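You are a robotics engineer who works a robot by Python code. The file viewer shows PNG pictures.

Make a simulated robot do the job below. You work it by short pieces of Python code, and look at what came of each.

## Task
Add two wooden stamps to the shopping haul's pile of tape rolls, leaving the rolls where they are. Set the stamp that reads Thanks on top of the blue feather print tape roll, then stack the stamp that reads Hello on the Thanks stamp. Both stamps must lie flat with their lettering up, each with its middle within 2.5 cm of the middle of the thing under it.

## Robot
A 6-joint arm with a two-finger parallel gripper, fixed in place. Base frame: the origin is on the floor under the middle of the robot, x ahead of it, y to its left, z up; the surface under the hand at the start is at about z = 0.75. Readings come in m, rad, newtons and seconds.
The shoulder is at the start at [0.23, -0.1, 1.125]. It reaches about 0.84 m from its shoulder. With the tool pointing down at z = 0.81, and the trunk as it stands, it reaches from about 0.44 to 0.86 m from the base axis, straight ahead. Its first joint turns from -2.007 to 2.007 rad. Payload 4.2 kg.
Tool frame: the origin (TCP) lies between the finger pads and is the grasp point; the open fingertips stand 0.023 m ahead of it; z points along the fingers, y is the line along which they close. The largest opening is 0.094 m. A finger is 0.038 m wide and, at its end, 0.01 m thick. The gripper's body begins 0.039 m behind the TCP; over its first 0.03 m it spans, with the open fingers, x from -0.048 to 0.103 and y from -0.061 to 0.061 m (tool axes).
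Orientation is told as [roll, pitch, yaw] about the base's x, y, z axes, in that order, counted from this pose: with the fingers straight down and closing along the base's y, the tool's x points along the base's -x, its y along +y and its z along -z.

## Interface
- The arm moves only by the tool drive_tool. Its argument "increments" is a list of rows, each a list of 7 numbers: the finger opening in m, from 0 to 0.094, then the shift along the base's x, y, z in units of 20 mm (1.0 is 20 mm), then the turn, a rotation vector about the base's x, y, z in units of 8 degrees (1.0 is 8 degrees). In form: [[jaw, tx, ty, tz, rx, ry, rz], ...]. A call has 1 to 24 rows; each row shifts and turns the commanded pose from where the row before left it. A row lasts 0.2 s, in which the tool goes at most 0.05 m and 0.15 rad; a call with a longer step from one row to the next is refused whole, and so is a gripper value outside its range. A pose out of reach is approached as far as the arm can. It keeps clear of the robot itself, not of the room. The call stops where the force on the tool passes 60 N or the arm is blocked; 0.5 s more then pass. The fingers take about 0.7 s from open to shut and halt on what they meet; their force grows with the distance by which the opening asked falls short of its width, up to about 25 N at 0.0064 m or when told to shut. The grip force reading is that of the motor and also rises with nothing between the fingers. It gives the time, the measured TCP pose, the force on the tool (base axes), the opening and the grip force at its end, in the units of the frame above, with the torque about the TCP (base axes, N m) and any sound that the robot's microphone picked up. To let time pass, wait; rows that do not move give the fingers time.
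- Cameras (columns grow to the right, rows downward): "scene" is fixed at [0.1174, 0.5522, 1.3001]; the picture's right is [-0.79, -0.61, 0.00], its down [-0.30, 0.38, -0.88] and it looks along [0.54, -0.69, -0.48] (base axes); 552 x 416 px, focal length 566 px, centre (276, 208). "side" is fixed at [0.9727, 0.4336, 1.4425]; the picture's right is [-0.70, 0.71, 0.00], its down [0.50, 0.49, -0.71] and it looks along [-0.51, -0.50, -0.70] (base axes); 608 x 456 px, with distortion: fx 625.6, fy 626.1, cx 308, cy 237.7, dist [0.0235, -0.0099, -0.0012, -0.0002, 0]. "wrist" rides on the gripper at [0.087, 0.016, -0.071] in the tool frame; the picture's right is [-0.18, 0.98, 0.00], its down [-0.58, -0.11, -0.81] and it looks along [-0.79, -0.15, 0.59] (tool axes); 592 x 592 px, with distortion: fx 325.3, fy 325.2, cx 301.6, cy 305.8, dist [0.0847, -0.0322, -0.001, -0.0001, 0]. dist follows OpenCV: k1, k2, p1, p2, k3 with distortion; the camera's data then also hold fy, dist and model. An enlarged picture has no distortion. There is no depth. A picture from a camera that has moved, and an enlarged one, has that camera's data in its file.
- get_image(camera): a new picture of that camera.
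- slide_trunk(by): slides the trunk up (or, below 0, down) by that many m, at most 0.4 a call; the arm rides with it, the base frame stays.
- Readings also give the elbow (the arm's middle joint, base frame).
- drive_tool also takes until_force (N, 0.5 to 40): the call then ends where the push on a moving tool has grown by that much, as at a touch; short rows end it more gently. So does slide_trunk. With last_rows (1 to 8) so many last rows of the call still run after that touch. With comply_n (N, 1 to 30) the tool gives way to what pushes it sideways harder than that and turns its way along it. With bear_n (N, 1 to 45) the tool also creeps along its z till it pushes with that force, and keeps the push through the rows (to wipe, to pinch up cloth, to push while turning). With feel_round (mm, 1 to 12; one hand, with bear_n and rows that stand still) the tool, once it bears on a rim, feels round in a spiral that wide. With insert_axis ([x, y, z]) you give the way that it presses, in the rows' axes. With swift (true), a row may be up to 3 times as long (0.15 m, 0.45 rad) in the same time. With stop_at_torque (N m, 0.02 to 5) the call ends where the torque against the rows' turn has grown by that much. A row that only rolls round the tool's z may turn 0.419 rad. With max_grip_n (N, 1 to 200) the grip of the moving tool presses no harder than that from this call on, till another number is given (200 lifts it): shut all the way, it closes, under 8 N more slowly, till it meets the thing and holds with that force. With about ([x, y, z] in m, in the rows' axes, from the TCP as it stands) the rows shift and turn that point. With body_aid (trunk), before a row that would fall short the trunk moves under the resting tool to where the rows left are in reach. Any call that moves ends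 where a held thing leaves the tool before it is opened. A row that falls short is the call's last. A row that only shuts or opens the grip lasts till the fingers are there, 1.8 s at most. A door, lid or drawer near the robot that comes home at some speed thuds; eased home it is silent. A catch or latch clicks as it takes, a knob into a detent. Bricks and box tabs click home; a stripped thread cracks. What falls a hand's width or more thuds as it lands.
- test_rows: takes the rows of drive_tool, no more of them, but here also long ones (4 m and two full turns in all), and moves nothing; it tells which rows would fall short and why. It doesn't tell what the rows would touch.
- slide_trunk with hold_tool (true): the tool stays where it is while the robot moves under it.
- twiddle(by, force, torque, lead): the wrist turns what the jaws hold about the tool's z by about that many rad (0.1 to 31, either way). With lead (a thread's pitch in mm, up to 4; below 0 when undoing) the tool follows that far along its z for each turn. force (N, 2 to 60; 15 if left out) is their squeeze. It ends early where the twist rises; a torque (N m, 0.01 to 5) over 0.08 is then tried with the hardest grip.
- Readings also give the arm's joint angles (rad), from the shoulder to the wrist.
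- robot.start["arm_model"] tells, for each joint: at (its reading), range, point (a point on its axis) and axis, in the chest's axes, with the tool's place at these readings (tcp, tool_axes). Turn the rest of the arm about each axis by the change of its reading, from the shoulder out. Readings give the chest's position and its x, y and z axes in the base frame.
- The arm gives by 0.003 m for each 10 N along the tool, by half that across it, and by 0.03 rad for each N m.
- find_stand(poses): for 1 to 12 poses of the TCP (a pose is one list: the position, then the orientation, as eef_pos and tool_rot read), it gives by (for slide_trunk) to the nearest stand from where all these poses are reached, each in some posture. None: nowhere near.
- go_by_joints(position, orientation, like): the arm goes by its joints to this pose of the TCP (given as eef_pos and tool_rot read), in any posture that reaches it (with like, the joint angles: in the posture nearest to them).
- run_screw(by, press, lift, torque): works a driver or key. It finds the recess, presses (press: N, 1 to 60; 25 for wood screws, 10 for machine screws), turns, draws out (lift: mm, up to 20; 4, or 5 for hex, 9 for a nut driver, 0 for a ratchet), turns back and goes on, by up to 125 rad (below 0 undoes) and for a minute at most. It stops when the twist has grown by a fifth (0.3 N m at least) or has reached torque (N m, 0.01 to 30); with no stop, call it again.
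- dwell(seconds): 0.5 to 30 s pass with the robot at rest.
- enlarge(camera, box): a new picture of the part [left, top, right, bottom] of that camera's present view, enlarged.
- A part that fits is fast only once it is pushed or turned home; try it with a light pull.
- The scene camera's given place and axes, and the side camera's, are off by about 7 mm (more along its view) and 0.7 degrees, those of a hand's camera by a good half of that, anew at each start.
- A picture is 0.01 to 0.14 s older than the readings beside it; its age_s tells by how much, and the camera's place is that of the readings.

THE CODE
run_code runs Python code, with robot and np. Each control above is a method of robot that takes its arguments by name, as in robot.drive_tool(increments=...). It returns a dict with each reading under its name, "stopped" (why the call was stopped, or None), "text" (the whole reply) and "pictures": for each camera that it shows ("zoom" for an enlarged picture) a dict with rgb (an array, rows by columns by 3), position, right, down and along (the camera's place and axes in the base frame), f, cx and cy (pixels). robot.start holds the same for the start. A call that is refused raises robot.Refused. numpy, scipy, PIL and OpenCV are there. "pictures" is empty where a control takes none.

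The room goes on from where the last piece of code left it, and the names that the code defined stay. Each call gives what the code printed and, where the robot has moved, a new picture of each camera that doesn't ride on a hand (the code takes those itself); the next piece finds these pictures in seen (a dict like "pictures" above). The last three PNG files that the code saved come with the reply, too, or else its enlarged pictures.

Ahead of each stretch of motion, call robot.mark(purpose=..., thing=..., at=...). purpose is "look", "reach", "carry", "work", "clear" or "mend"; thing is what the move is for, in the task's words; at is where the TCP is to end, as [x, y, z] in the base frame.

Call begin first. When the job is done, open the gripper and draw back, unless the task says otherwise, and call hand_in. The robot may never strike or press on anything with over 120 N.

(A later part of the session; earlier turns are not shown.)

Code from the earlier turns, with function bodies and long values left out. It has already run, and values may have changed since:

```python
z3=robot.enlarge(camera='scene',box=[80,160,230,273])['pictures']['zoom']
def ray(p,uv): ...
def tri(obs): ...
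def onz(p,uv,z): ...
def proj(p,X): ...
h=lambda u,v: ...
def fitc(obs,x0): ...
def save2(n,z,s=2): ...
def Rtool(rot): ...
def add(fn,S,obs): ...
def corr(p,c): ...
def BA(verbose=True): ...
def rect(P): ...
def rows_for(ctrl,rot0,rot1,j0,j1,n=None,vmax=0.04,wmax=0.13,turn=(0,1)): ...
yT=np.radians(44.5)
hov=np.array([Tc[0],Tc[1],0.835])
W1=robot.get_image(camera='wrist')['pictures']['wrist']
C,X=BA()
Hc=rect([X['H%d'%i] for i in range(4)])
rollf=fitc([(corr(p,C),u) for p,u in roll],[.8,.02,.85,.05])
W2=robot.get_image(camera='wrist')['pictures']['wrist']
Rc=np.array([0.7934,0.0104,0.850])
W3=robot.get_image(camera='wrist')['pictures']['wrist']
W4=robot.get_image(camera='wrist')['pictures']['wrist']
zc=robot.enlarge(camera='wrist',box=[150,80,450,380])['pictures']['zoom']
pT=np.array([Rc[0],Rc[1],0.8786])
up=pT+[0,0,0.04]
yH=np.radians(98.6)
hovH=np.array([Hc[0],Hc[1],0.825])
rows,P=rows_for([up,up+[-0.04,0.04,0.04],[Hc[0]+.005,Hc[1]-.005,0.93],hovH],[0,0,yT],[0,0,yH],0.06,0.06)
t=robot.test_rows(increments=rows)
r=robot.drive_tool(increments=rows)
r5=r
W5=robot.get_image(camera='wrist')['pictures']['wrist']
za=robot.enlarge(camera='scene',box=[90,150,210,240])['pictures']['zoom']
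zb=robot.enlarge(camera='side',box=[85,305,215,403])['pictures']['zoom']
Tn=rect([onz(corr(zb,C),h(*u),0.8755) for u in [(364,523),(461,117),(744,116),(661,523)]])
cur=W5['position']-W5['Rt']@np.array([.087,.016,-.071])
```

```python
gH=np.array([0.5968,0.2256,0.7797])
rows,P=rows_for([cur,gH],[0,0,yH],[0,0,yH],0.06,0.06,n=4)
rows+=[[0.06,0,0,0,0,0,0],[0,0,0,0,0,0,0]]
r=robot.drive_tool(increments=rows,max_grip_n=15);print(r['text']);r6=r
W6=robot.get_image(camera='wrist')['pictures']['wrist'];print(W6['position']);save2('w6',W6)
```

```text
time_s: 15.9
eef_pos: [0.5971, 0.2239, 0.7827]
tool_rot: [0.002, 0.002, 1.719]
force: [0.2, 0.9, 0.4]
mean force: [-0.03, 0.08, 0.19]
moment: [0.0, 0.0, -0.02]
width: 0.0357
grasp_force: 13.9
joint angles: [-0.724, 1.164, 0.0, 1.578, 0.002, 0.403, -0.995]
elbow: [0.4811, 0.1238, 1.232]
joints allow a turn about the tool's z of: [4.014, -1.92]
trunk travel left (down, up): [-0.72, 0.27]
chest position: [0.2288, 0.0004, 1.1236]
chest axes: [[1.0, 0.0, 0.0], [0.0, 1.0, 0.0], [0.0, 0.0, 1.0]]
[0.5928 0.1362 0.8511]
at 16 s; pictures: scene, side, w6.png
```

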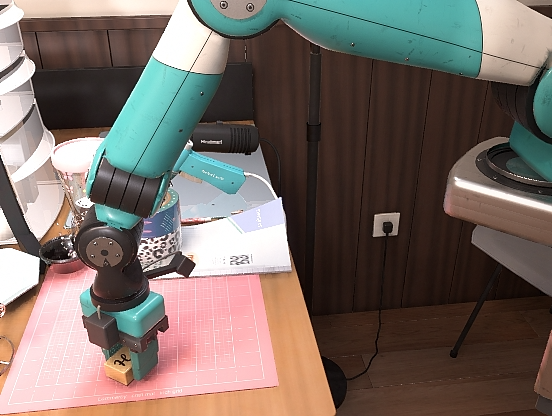

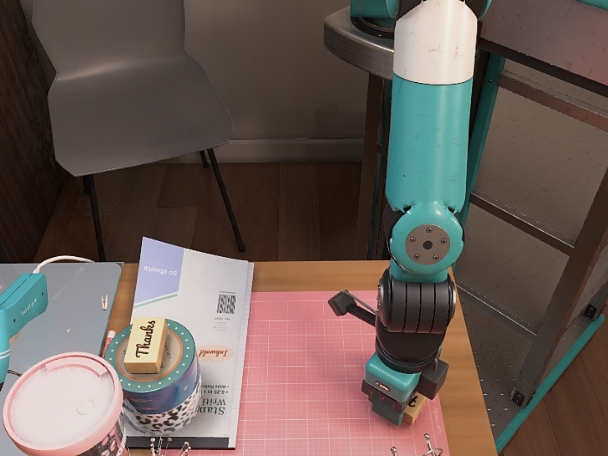

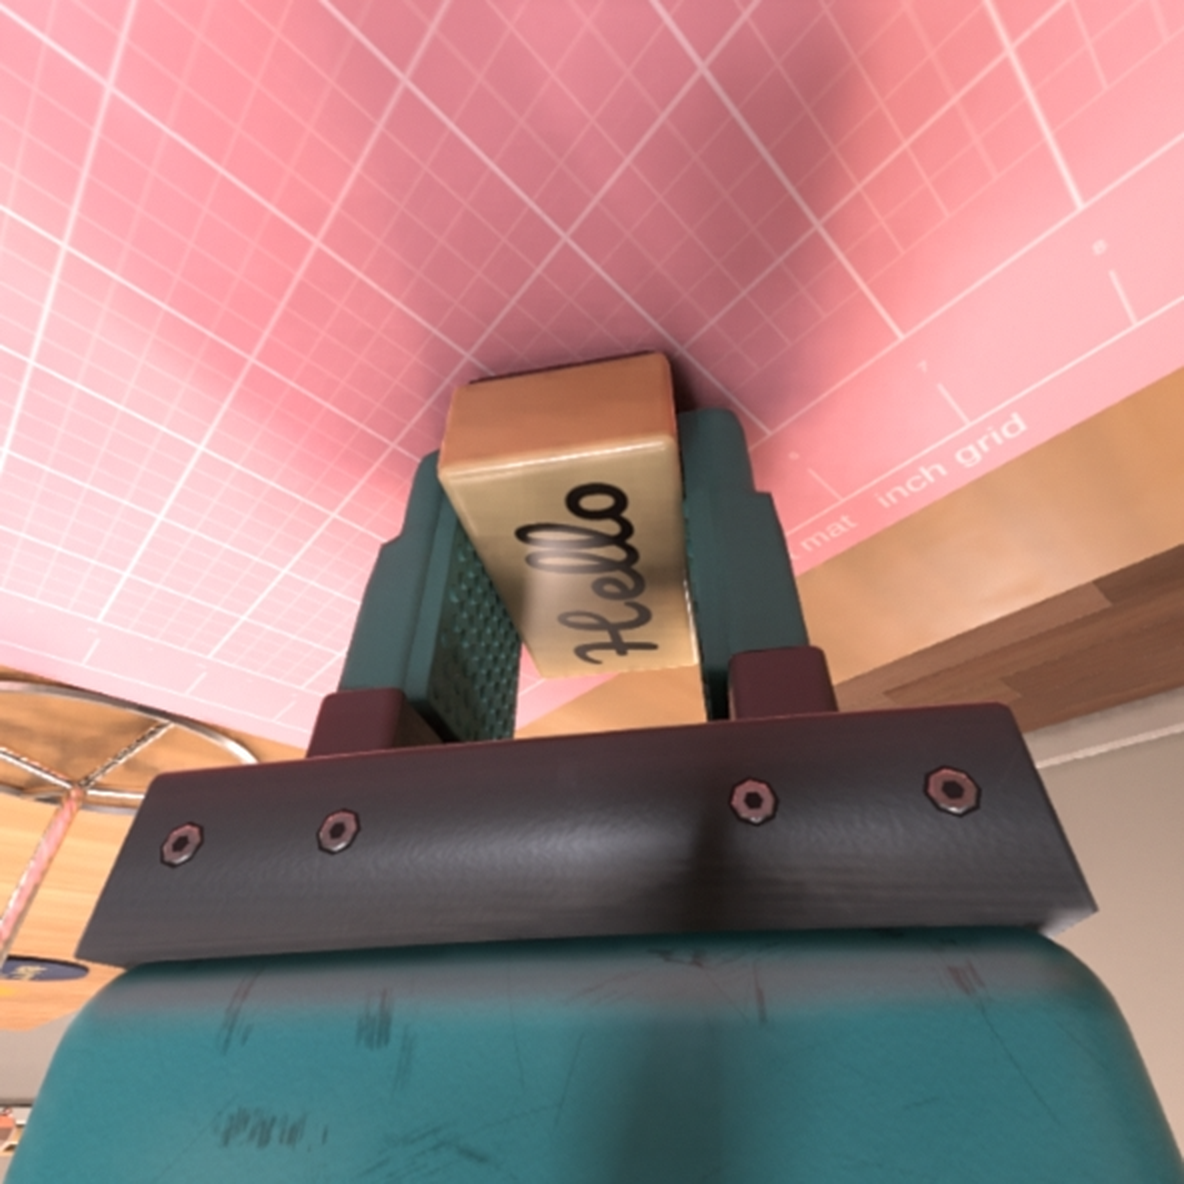

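```python
c0=hovH+gH-cur
hov2=np.array([Rc[0],Rc[1],0.917])
rows,P=rows_for([c0,c0+[0,0,0.19],[Rc[0]-.004,Rc[1]+.004,1.02],hov2],[0,0,yH],[0,0,yT],0,0,turn=(0.08,0.9))
print(P)
t=robot.test_rows(increments=rows);print(len(rows),t['text'])
assert 'every row is in reach' in t['text']
robot.mark(purpose='carry',thing='Hello stamp',at=[float(Rc[0]),float(Rc[1]),0.904])
r=robot.drive_tool(increments=rows);print(r['text']);r7=r
W7=robot.get_image(camera='wrist')['pictures']['wrist'];print(W7['position']-W4['position']);save2('w7',W7)
za=robot.enlarge(camera='scene',box=[90,135,210,225])['pictures']['zoom'];save2('za',za,2)
zb=robot.enlarge(camera='side',box=[80,300,210,398])['pictures']['zoom'];save2('zb',zb,2)
```

```text
[[0.5962 0.225  0.7786]
 [0.5963 0.2248 0.7878]
 [0.5977 0.2233 0.8076]
 [0.6029 0.2177 0.8372]
 [0.6141 0.2054 0.871 ]
 [0.6299 0.1882 0.9004]
 [0.6493 0.1671 0.9249]
 [0.6711 0.1433 0.9443]
 [0.6947 0.1176 0.9584]
 [0.7195 0.0906 0.9669]
 [0.745  0.063  0.9689]
 [0.7698 0.0359 0.9613]
 [0.7866 0.0177 0.9438]
 [0.7925 0.0113 0.926 ]
 [0.7934 0.0104 0.917 ]]
14 every row is in reach
time_s: 19.1
eef_pos: [0.7938, 0.0086, 0.917]
tool_rot: [0.003, 0.001, 0.775]
force: [-0.2, 0.6, -1.2]
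moment: [-0.03, 0.03, 0.04]
width: 0.0355
grasp_force: 14.3
joint angles: [-0.188, 1.026, 0.0, 1.271, -0.005, 0.846, -0.583]
elbow: [0.5421, -0.0383, 1.2755]
joints allow a turn about the tool's z of: [3.491, -2.269]
trunk travel left (down, up): [-0.72, 0.27]
chest position: [0.2288, 0.0004, 1.1236]
chest axes: [[1.0, 0.0, -0.0001], [0.0, 1.0, 0.0], [0.0001, 0.0, 1.0]]
[-0.0004 -0.0002  0.0377]
at 19 s; pictures: scene, side, w7.png, za.png, zb.png
```

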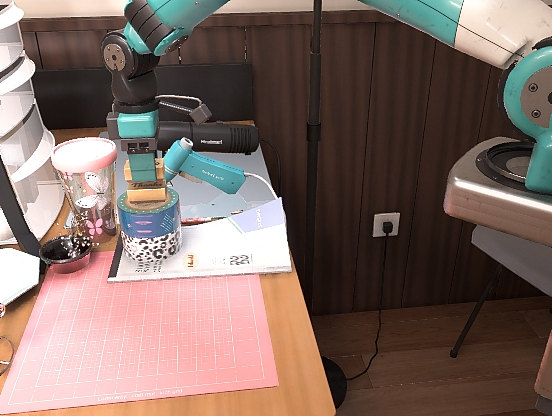

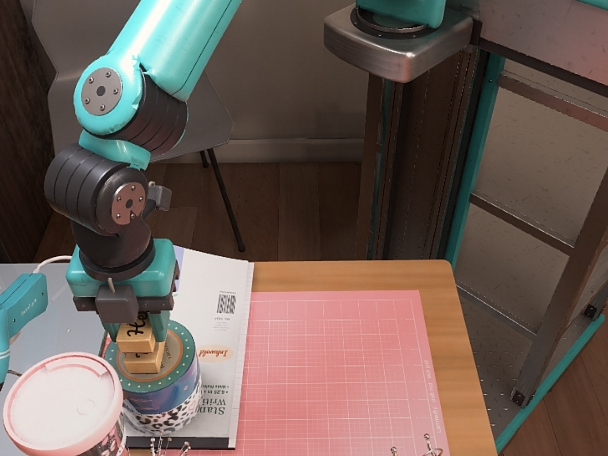

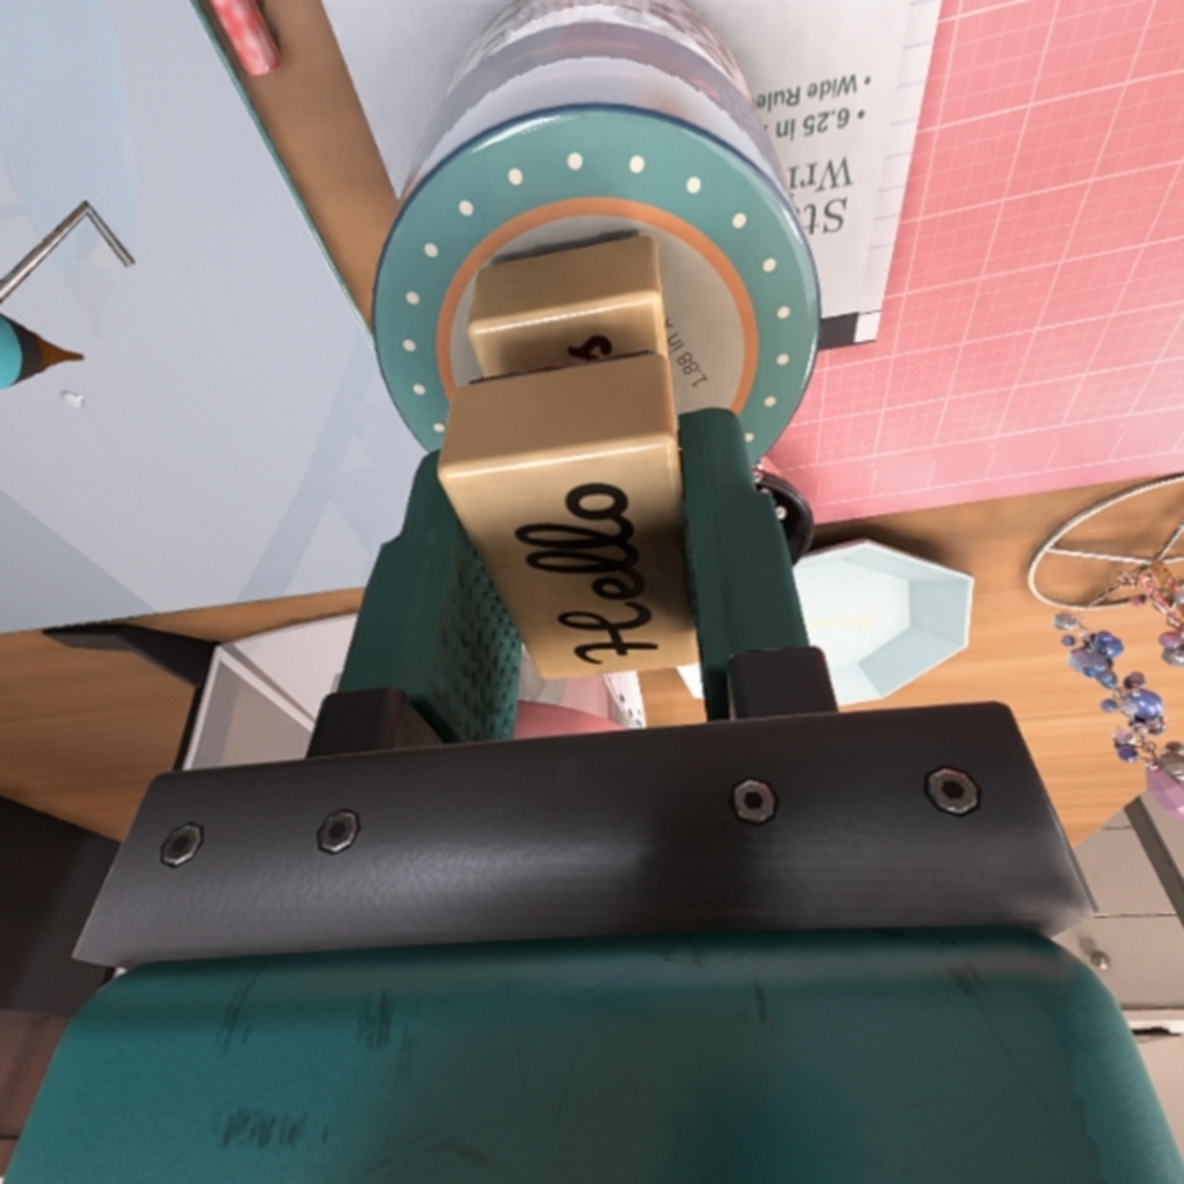

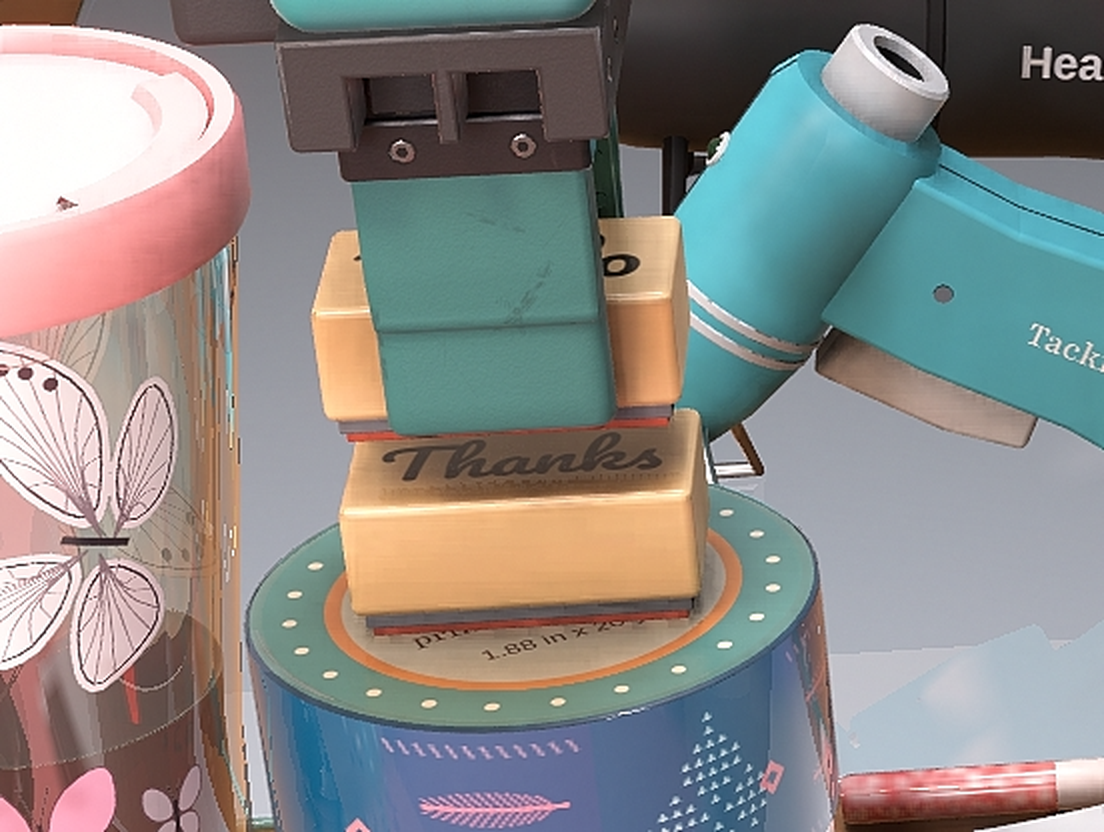

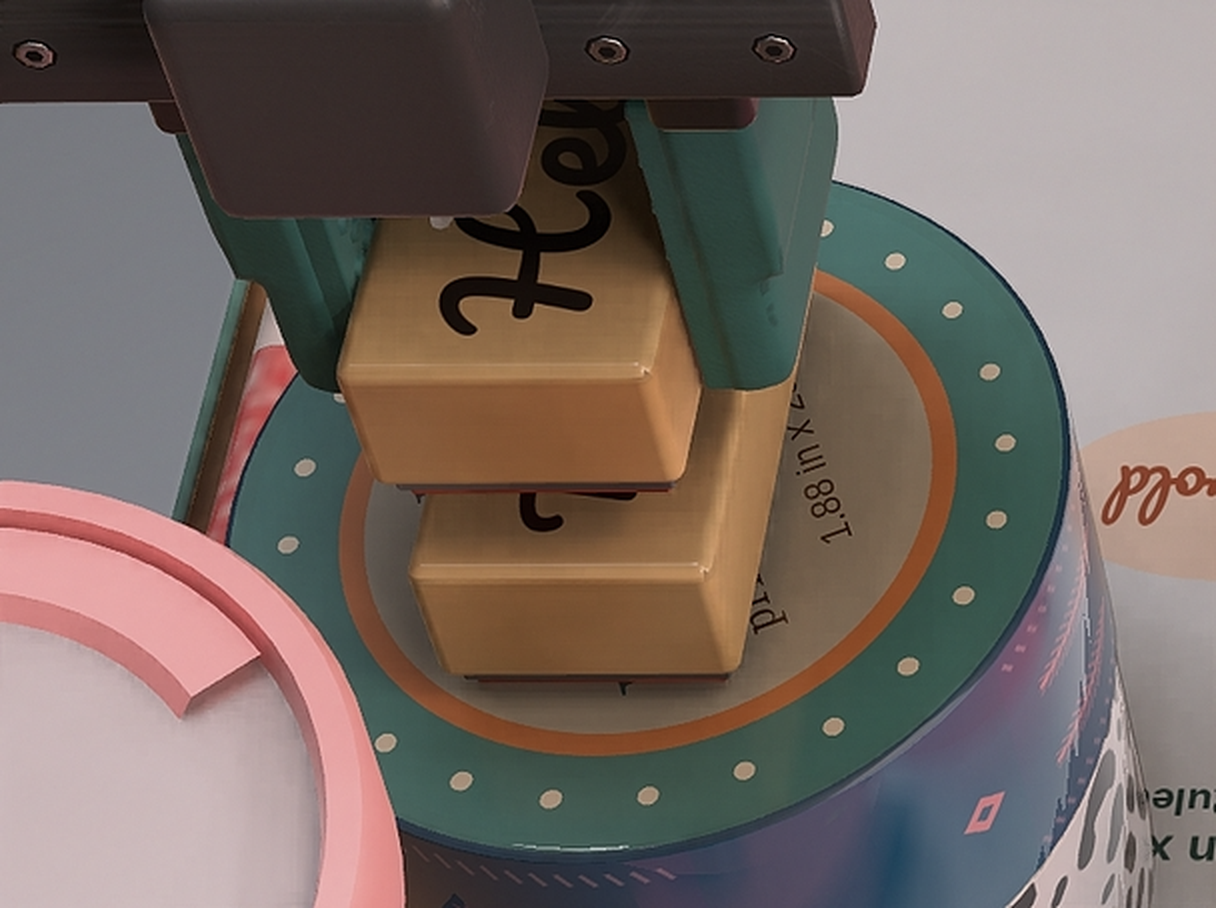

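```python
rows=[[0,0,0,-0.2,0,0,0]]*2+[[0,0,0,-0.1,0,0,0]]+[[0,0,0,-0.06,0,0,0]]*7
r=robot.drive_tool(increments=rows,until_force=2.5);print(r['text']);r8=r
W8=robot.get_image(camera='wrist')['pictures']['wrist'];print(W8['position']-W4['position'])
za=robot.enlarge(camera='scene',box=[90,135,210,225])['pictures']['zoom'];save2('za',za,2)
```

```text
time_s: 21.0
eef_pos: [0.7949, 0.0095, 0.908]
tool_rot: [0.004, 0.0, 0.777]
force: [-0.3, 1.0, 0.1]
moment: [-0.02, 0.0, -0.03]
width: 0.0355
grasp_force: 14.5
joint angles: [-0.19, 1.052, 0.0, 1.257, -0.005, 0.836, -0.583]
elbow: [0.5461, -0.0405, 1.2665]
joints allow a turn about the tool's z of: [3.491, -2.269]
trunk travel left (down, up): [-0.72, 0.27]
chest position: [0.2288, 0.0004, 1.1236]
chest axes: [[1.0, 0.0, 0.0], [0.0, 1.0, 0.0], [0.0, 0.0, 1.0]]
stopped in row 7: the force on the tool changed by as much as was asked; the commanded pose now lies on the row's line, as far along as the tool got
[ 0.0019 -0.0017  0.0276]
at 21 s; pictures: scene, side, za.png
```

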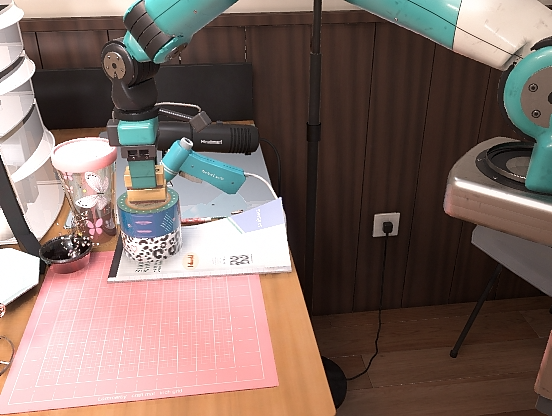

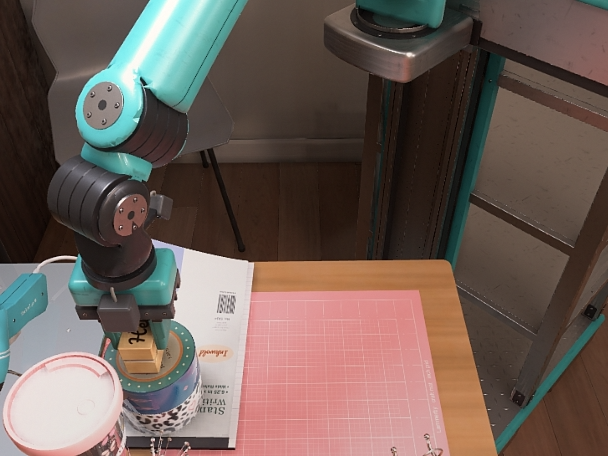

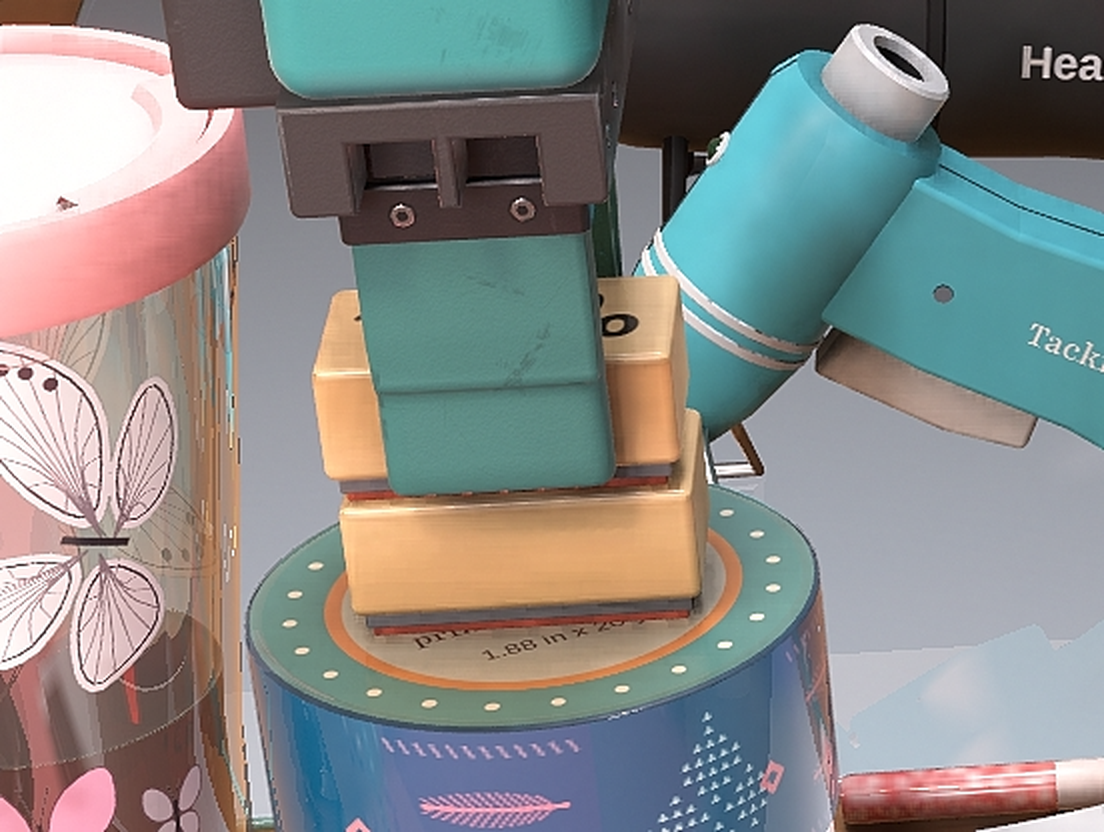

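```python
p=np.array([Rc[0],Rc[1],0.904]);end=np.array([0.70,-0.01,1.02])
rows,P=rows_for([p,p+[0,0,0.06],p+[0,0,0.11],end],[0,0,yT],[0,0,yT],0.065,0.094)
print(P)
t=robot.test_rows(increments=rows);assert 'every row is in reach' in t['text']
robot.mark(purpose='clear',thing='Hello stamp',at=[float(v) for v in end])
r=robot.drive_tool(increments=[[0.065,0,0,0,0,0,0]]+rows);print(r['text'])
za=robot.enlarge(camera='scene',box=[90,145,210,235])['pictures']['zoom'];save2('za',za,2)
zb=robot.enlarge(camera='side',box=[80,300,210,398])['pictures']['zoom'];save2('zb',zb,2)
```

```text
[[ 0.7934  0.0104  0.904 ]
 [ 0.7933  0.0104  0.9197]
 [ 0.7907  0.0098  0.9556]
 [ 0.7775  0.0069  0.9888]
 [ 0.7494  0.0008  1.0099]
 [ 0.7152 -0.0067  1.0185]
 [ 0.7    -0.01    1.02  ]]
time_s: 23.1
eef_pos: [0.7021, -0.0095, 1.0229]
tool_rot: [0.002, -0.005, 0.773]
force: [0.1, -0.1, 0.0]
moment: [0.02, 0.01, 0.01]
width: 0.0917
grasp_force: 0.1
joint angles: [-0.188, 0.613, 0.0, 1.728, -0.005, 0.799, -0.585]
elbow: [0.4586, -0.0586, 1.3915]
joints allow a turn about the tool's z of: [3.491, -2.269]
trunk travel left (down, up): [-0.72, 0.27]
chest position: [0.2289, 0.0004, 1.1236]
chest axes: [[1.0, 0.0, -0.0001], [0.0, 1.0, 0.0], [0.0001, 0.0, 1.0]]
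at 23 s; pictures: scene, side, za.png, zb.png
```

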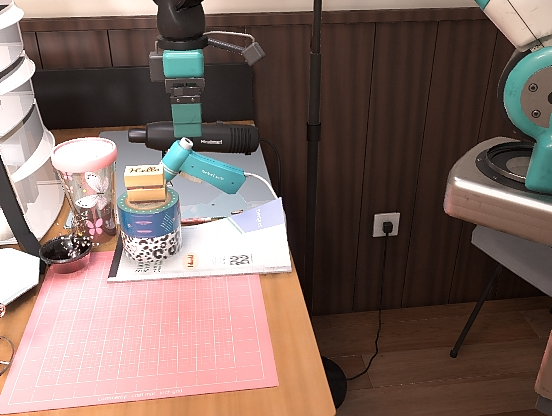

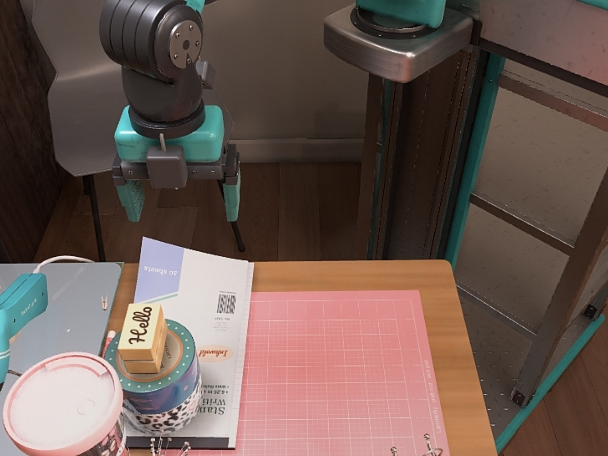

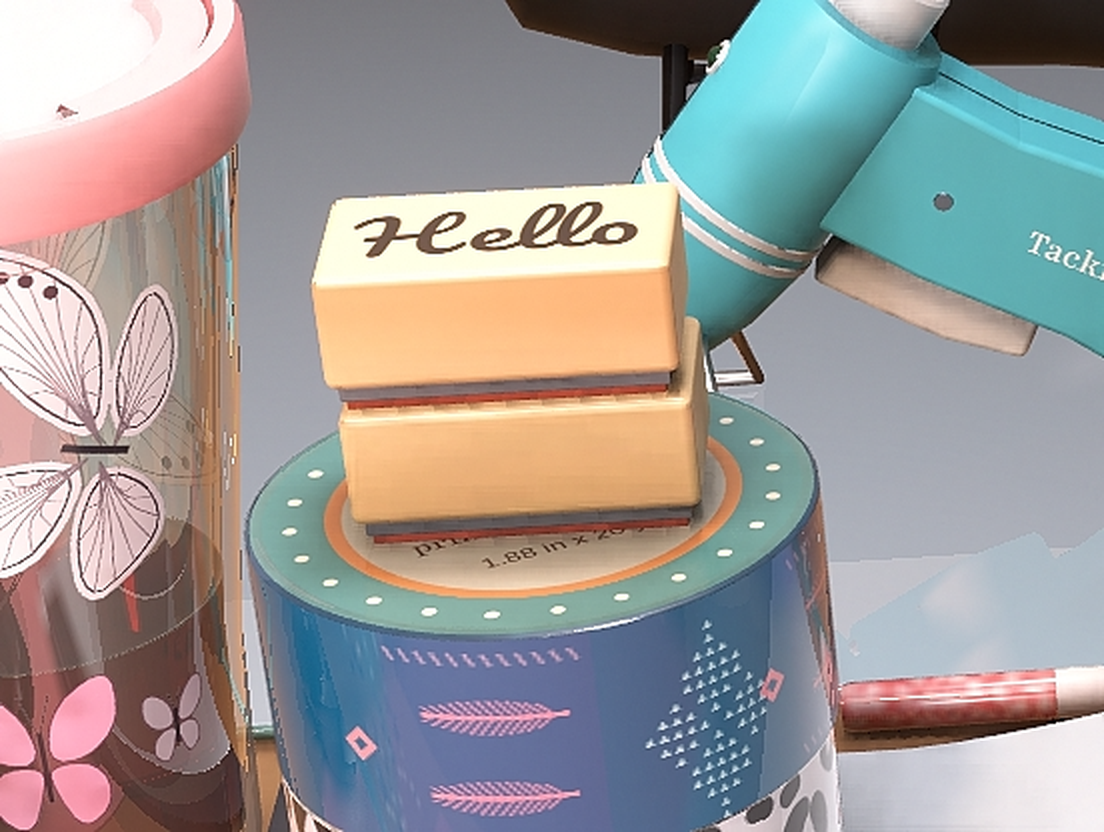

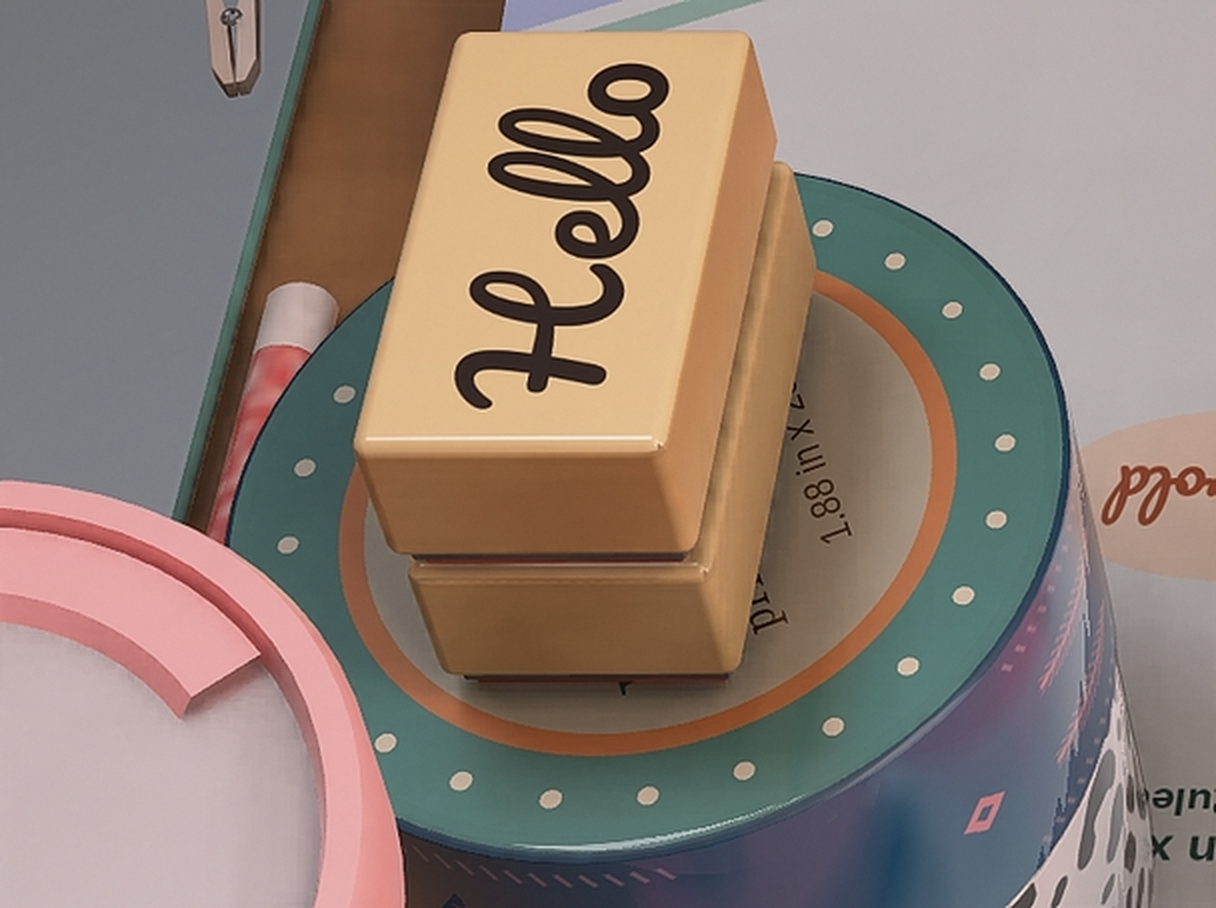

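```python
za['cam']='scene';zb['cam']='side'
Pn=[tri([(corr(za,C),h(*a)),(corr(zb,C),h(*b))])[0] for a,b in zip([(333,198),(676,183),(669,270),(312,286)],[(355,444),(456,32),(749,32),(662,445)])]
print(np.array(Pn));Hn=rect(Pn)
print('Hello-Thanks',np.linalg.norm(Hn[:2]-Tn[:2]),'Thanks-roll',np.linalg.norm(Tn[:2]-rollf[0][:2]))
print('roll mark now/start',onz(za,h(771,686),0.825),onz(z3,(346,218),0.825))
```

```text
[[ 0.8284  0.0189  0.9039]
 [ 0.7854 -0.0242  0.9029]
 [ 0.7605  0.0006  0.902 ]
 [ 0.8041  0.0436  0.9029]]
c [0.7946 0.0097 0.9029] L 0.0610 -135.2 W 0.0349 -45.2
Hello-Thanks 0.0019345913368642488 Thanks-roll 0.002129635470739584
roll mark now/start [0.755  0.0076 0.825 ] [0.755  0.0071 0.825 ]
at 23 s; pictures: none, as the robot has not moved
```

Request:
hand_in()

```text
Handed in.
```

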